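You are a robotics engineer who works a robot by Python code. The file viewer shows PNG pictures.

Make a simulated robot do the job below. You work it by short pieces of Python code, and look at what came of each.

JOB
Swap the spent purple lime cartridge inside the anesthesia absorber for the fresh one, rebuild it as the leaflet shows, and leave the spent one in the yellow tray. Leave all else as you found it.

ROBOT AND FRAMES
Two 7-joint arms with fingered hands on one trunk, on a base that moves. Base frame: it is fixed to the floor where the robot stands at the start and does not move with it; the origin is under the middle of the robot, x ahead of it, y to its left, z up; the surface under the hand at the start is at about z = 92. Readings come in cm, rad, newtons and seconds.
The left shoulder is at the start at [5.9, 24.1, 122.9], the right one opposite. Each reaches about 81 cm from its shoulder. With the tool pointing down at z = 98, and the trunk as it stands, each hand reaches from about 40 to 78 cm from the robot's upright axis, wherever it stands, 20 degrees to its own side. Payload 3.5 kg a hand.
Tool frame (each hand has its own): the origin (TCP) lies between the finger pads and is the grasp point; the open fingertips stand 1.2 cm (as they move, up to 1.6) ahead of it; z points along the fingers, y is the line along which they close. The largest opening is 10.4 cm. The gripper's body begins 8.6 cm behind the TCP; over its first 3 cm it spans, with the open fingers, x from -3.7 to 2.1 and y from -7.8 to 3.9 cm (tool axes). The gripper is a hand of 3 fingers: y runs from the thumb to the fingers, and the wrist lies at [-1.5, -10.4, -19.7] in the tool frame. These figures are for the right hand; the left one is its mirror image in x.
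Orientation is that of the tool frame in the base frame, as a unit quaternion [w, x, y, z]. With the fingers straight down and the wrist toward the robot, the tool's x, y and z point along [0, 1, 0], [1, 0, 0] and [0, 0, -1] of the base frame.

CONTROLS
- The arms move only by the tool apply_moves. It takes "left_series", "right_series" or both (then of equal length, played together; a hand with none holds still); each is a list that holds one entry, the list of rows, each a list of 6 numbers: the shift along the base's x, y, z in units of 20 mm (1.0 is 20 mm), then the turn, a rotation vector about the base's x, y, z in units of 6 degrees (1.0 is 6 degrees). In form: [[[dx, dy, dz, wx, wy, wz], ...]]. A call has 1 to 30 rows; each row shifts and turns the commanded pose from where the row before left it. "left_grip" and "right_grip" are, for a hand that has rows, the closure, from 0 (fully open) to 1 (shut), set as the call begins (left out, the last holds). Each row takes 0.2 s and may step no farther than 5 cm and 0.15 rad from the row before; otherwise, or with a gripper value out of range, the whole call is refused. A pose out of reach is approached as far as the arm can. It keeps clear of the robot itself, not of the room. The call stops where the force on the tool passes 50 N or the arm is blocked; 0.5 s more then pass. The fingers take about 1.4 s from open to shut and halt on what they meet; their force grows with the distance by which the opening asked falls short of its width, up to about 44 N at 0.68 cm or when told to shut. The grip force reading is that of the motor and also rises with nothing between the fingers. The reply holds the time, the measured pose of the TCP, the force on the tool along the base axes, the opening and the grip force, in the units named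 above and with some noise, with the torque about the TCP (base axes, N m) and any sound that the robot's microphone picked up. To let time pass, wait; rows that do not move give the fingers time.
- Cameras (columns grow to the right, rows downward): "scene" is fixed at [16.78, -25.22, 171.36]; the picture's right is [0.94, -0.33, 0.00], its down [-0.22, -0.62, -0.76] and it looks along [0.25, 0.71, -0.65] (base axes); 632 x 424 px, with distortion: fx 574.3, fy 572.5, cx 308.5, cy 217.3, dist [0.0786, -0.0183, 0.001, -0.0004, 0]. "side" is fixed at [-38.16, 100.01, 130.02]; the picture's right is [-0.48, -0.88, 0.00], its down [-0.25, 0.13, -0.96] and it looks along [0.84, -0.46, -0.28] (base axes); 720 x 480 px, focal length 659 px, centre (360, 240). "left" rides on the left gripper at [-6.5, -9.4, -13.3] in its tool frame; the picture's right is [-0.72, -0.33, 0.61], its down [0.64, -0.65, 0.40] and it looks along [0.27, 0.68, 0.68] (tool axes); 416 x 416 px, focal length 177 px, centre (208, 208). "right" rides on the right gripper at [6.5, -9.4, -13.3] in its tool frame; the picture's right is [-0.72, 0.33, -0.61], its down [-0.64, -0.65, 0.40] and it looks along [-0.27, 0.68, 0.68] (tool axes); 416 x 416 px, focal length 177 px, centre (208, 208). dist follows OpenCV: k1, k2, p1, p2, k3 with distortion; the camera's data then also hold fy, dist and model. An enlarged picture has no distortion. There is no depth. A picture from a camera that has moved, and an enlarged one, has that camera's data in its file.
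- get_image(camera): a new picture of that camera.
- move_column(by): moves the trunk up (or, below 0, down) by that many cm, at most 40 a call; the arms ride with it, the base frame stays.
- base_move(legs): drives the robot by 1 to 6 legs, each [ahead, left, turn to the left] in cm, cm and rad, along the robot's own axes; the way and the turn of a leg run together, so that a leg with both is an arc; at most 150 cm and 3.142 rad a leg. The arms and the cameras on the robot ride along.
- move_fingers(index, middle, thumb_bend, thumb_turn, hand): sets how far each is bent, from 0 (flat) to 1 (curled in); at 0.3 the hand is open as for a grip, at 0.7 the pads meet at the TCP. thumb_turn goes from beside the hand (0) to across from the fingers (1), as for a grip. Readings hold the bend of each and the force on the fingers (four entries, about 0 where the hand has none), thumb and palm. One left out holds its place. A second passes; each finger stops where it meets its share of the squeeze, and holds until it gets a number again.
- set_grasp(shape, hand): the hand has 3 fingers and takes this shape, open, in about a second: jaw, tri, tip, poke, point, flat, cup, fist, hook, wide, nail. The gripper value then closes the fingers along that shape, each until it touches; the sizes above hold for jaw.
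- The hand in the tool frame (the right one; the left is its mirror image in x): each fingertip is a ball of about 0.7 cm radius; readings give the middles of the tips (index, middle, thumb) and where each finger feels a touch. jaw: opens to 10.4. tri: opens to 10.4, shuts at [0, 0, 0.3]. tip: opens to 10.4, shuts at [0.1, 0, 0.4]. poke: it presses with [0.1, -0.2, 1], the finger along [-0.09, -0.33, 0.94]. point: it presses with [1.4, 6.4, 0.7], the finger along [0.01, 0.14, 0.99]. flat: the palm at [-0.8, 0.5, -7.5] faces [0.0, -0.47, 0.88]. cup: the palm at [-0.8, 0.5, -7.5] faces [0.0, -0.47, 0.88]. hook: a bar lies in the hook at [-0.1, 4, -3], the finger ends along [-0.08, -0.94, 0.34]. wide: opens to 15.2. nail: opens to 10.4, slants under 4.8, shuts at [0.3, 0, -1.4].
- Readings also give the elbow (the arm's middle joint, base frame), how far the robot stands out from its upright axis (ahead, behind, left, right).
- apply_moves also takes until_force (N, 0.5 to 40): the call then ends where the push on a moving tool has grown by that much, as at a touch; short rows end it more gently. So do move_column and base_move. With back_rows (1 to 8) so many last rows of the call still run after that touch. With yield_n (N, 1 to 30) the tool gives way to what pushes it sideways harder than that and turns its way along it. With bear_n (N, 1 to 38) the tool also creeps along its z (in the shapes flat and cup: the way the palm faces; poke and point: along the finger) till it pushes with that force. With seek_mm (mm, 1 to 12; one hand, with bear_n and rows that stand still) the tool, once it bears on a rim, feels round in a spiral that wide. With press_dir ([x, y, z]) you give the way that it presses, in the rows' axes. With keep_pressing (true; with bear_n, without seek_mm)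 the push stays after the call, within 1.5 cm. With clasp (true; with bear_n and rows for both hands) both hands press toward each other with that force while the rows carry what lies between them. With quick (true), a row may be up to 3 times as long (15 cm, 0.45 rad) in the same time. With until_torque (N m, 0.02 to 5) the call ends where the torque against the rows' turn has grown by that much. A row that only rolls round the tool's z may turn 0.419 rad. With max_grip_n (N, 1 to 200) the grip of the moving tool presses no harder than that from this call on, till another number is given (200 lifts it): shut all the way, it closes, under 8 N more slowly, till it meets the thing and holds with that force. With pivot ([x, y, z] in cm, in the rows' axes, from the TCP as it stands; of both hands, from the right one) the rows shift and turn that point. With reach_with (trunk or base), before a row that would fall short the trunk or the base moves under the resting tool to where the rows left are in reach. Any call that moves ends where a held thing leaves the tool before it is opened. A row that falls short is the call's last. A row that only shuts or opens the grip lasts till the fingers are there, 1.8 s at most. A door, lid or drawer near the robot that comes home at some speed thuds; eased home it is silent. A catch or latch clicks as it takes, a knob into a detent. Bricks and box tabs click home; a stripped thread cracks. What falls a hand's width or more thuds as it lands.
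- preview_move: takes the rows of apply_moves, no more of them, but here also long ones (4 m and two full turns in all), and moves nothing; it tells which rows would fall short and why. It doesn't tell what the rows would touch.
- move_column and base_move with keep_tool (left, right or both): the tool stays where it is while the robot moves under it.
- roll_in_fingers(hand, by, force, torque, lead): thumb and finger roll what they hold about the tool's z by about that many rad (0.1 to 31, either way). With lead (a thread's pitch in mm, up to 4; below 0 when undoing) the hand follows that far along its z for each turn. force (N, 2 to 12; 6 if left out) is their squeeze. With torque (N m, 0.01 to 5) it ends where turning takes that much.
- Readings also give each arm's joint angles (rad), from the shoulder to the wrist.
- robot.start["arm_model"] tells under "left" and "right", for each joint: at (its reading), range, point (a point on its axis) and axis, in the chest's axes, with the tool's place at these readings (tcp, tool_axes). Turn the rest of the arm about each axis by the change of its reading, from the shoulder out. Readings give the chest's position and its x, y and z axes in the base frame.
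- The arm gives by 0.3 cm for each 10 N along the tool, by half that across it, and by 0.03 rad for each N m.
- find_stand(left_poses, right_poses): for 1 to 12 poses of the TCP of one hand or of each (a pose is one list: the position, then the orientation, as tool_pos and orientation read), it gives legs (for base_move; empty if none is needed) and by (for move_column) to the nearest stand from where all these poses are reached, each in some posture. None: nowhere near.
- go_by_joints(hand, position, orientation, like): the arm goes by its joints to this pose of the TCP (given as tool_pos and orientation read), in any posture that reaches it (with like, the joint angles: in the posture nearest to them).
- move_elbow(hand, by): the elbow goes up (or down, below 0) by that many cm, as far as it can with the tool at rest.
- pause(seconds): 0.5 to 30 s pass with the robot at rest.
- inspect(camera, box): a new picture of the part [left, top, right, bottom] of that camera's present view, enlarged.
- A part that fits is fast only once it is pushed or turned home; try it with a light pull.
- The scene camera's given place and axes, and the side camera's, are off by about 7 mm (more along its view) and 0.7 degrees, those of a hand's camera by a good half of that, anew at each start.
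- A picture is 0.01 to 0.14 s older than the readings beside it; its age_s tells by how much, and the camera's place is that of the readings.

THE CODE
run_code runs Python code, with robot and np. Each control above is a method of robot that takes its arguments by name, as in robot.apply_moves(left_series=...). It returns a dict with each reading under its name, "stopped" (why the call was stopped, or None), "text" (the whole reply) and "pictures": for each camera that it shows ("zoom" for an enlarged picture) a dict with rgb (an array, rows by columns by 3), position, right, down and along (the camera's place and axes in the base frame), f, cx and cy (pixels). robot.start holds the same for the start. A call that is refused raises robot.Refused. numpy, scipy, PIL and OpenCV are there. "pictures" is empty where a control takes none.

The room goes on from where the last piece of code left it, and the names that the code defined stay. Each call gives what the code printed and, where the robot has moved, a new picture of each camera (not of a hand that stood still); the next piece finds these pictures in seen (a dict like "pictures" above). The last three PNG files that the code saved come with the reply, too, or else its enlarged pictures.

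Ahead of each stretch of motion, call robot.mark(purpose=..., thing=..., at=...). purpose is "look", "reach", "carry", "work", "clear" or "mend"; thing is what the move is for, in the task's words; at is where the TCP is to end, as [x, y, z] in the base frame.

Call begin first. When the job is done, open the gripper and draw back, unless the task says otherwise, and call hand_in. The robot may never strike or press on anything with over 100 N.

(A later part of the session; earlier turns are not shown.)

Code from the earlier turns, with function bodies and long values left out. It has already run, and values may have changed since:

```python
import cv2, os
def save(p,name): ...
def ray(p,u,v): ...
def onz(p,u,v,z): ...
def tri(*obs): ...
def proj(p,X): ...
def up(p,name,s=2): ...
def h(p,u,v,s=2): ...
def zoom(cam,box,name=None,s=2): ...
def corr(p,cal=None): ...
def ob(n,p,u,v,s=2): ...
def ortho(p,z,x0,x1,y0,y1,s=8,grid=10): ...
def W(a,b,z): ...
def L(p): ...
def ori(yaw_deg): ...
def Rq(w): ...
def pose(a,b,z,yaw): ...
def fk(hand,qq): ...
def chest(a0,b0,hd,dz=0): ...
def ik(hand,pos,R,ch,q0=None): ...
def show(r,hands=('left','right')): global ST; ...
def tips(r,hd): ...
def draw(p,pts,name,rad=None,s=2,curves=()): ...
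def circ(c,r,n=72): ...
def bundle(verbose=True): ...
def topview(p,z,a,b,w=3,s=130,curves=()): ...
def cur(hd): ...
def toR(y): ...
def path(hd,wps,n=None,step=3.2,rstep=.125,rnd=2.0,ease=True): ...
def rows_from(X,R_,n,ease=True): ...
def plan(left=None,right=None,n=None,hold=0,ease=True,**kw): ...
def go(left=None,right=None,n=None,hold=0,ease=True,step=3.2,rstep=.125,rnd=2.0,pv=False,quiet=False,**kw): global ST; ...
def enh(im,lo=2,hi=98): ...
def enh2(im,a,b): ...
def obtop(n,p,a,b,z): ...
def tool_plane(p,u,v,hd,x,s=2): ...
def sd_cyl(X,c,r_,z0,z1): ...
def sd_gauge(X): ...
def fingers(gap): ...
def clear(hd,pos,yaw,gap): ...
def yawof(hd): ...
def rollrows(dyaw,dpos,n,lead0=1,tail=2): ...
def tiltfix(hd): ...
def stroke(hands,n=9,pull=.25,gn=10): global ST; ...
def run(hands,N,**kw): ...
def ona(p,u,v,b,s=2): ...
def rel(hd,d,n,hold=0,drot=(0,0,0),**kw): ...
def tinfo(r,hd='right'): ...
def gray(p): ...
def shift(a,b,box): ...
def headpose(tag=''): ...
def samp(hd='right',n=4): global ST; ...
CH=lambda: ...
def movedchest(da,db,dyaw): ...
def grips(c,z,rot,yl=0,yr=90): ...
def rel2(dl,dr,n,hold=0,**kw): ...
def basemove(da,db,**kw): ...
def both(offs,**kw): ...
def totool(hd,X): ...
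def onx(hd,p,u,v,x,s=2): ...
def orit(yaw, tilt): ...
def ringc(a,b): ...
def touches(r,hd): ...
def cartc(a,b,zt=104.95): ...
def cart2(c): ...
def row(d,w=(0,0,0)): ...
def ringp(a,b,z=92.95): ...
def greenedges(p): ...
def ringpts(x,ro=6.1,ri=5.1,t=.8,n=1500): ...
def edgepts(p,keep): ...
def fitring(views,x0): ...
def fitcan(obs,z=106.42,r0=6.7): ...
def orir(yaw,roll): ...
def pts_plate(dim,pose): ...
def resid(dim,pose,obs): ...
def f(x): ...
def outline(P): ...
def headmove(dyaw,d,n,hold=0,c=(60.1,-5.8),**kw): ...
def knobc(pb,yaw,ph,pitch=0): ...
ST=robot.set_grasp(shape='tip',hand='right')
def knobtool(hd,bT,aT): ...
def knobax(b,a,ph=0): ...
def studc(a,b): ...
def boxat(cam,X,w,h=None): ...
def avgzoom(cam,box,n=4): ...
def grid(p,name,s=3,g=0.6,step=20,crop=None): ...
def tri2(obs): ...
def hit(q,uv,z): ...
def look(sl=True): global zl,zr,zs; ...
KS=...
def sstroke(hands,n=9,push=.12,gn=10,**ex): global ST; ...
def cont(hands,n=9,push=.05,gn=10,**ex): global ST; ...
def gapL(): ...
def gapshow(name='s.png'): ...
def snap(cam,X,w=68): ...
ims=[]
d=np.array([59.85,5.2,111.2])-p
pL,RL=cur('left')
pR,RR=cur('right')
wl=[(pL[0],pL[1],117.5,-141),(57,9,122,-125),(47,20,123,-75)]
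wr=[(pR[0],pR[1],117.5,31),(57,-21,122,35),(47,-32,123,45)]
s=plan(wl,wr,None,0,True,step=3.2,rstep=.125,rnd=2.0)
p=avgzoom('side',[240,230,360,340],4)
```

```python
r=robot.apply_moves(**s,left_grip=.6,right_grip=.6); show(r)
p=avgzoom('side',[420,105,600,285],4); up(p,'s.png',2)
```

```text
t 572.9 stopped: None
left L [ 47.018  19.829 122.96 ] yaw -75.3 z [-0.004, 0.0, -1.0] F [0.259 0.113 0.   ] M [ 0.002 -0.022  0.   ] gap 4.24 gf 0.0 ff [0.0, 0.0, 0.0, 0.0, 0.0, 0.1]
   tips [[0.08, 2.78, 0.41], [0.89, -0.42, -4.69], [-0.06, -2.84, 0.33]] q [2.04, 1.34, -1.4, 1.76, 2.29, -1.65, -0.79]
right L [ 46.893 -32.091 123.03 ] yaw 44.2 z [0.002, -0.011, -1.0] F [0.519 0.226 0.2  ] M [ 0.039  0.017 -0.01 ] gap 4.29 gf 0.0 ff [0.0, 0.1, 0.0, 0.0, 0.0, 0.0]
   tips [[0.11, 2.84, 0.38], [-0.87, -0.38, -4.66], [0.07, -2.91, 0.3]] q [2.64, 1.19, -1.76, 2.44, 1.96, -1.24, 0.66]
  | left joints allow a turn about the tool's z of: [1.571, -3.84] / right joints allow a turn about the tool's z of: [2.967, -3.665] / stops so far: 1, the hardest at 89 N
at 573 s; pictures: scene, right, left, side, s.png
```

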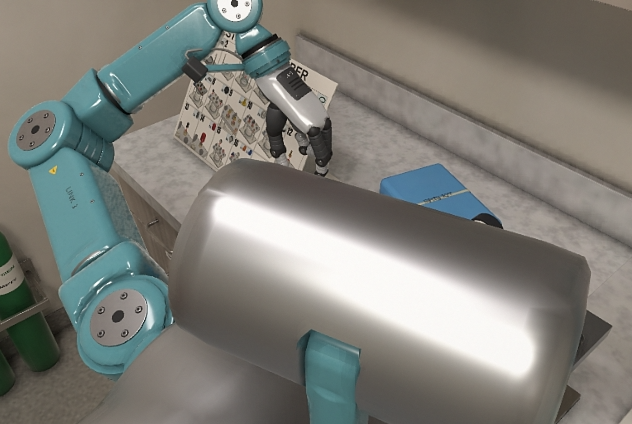

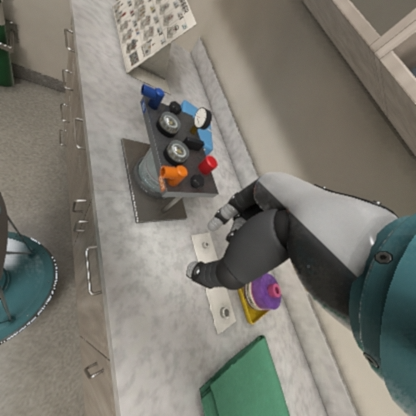

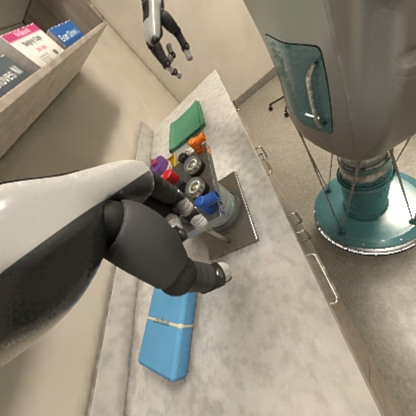

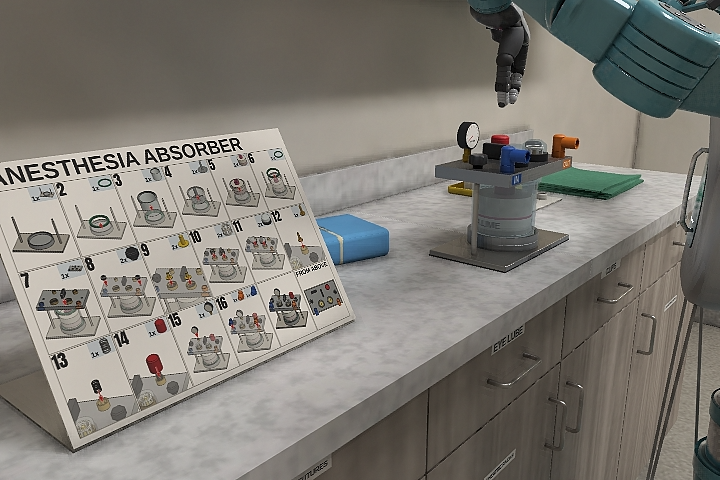

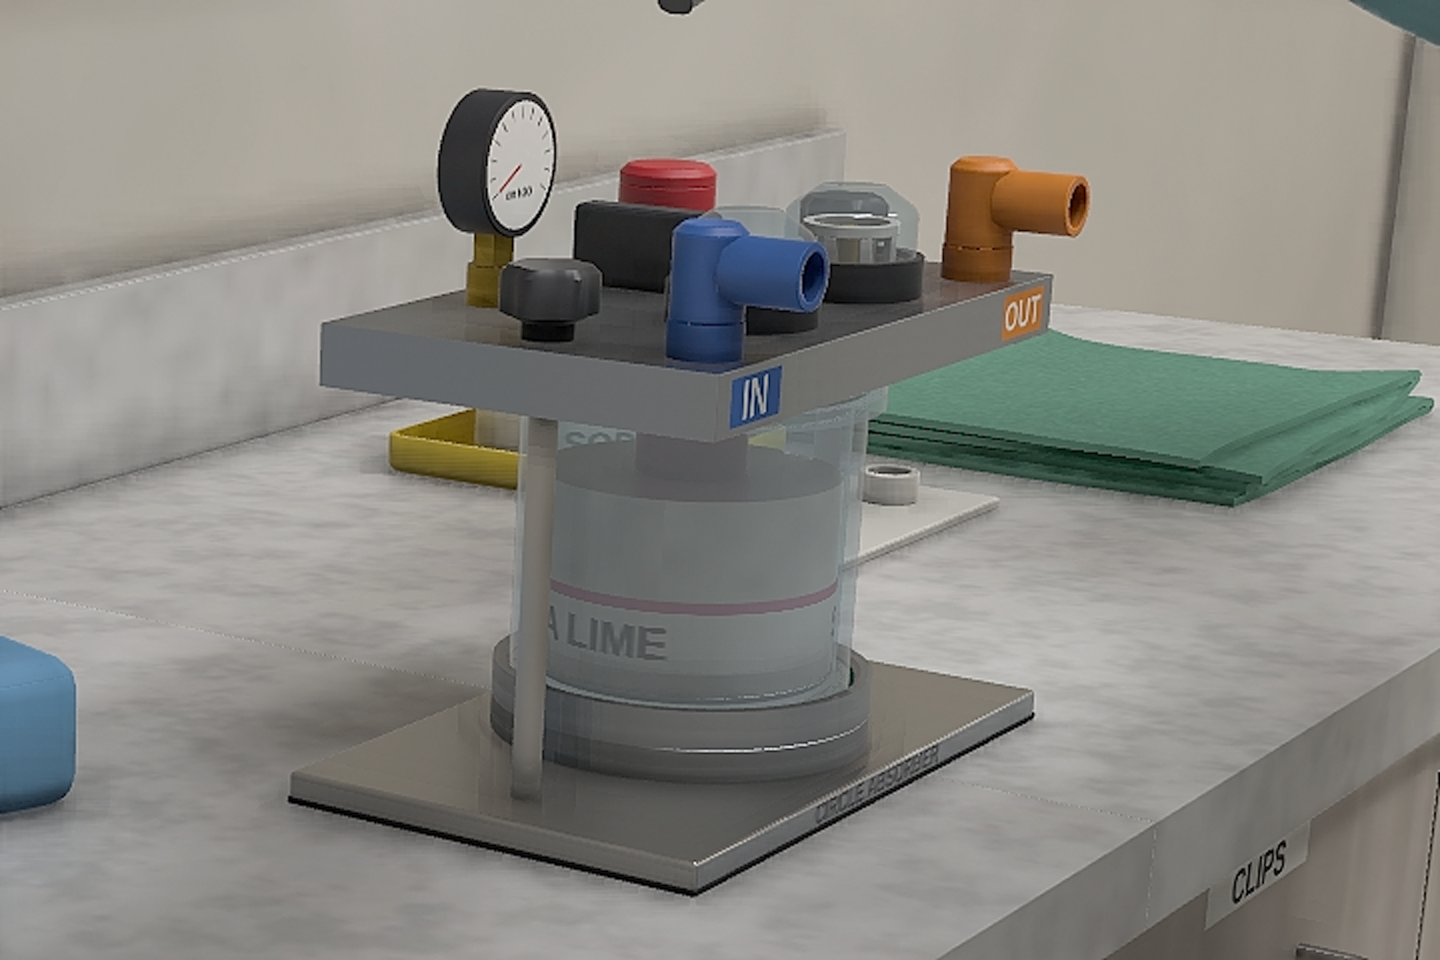

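```python
s0=robot.start['pictures']['side']['rgb']
s1=np.mean([robot.get_image(camera='side')['pictures']['side']['rgb'].astype(float) for _ in range(3)],0).astype(np.uint8)
cr=lambda im:cv2.resize(im[112:280,420:600],None,fx=4,fy=4,interpolation=cv2.INTER_CUBIC)
save(np.hstack([cr(s0),cr(s1)]),'s.png')
p=avgzoom('right',[125,75,245,225],3); up(p,'r.png',2)
p=avgzoom('right',[190,235,310,355],3); up(p,'l.png',2)
```

```text
at 573 s; pictures: s.png, r.png, l.png
```

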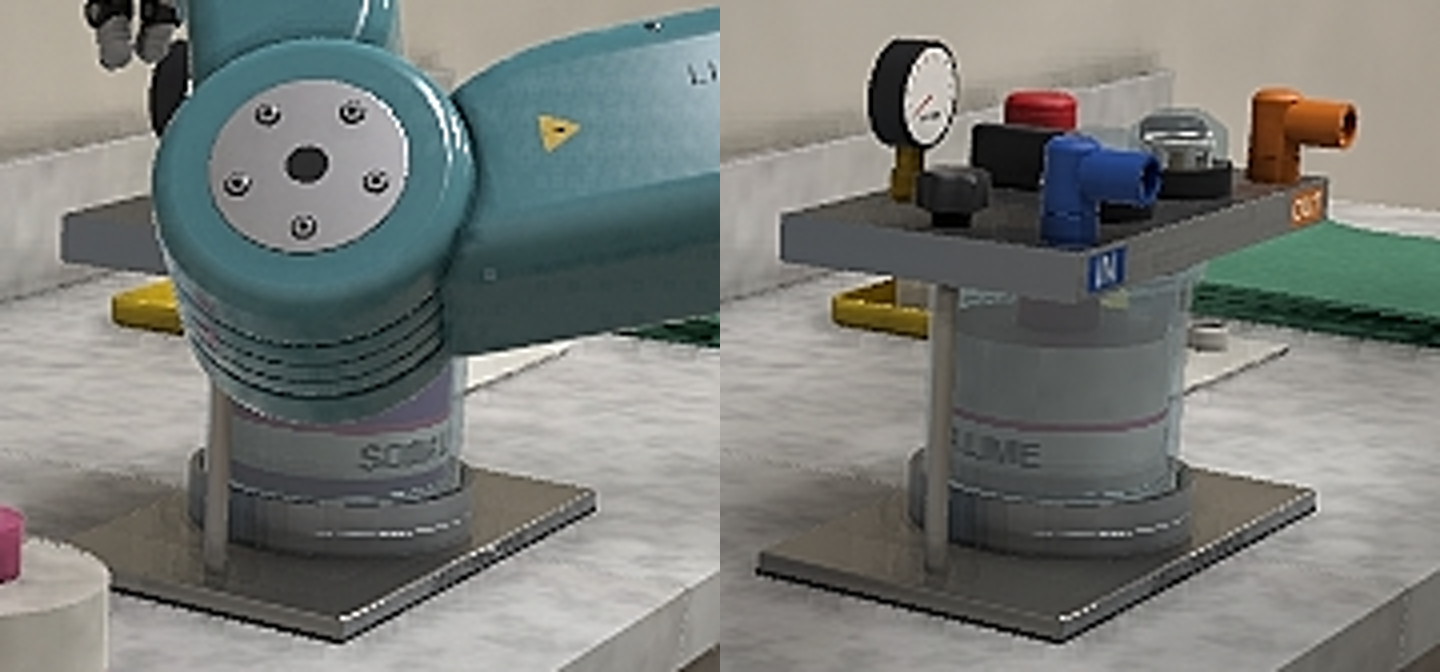

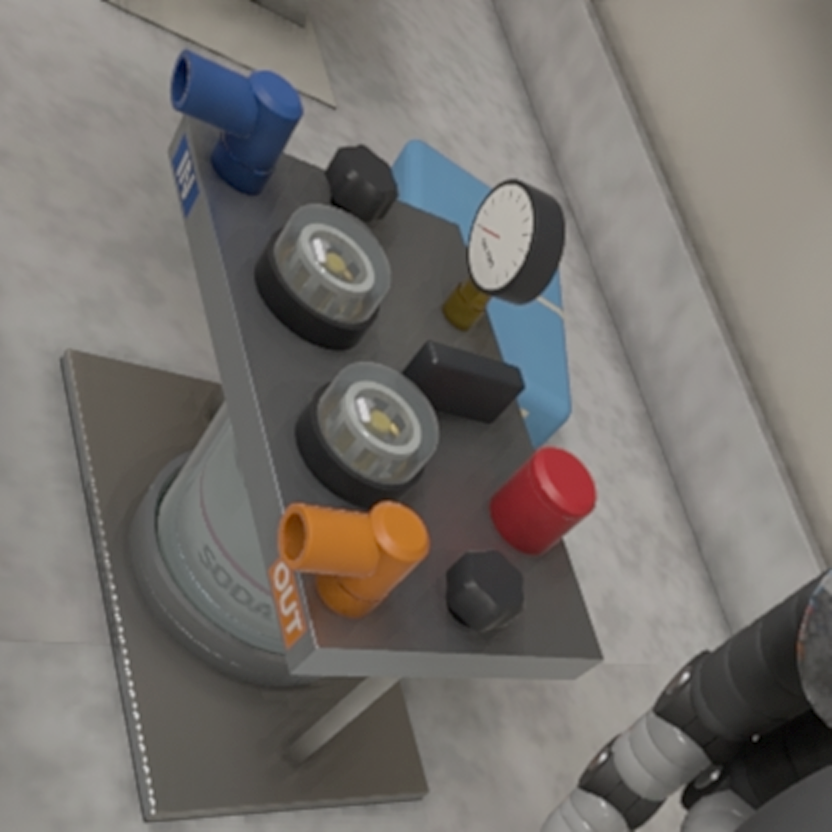

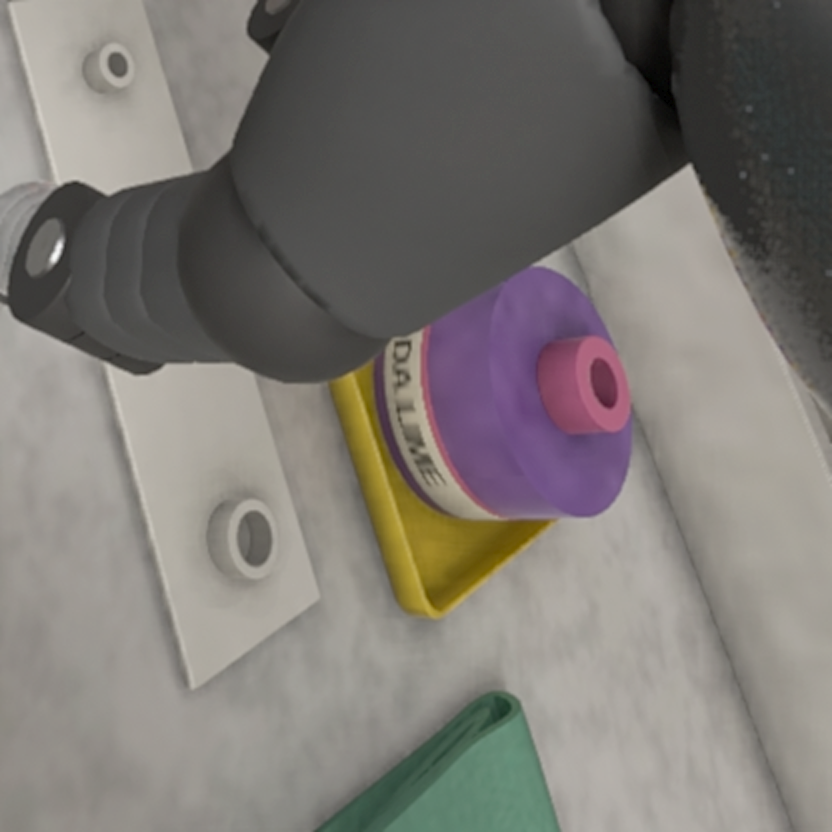

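Request:
hand_in()

```text
Handed in.
```

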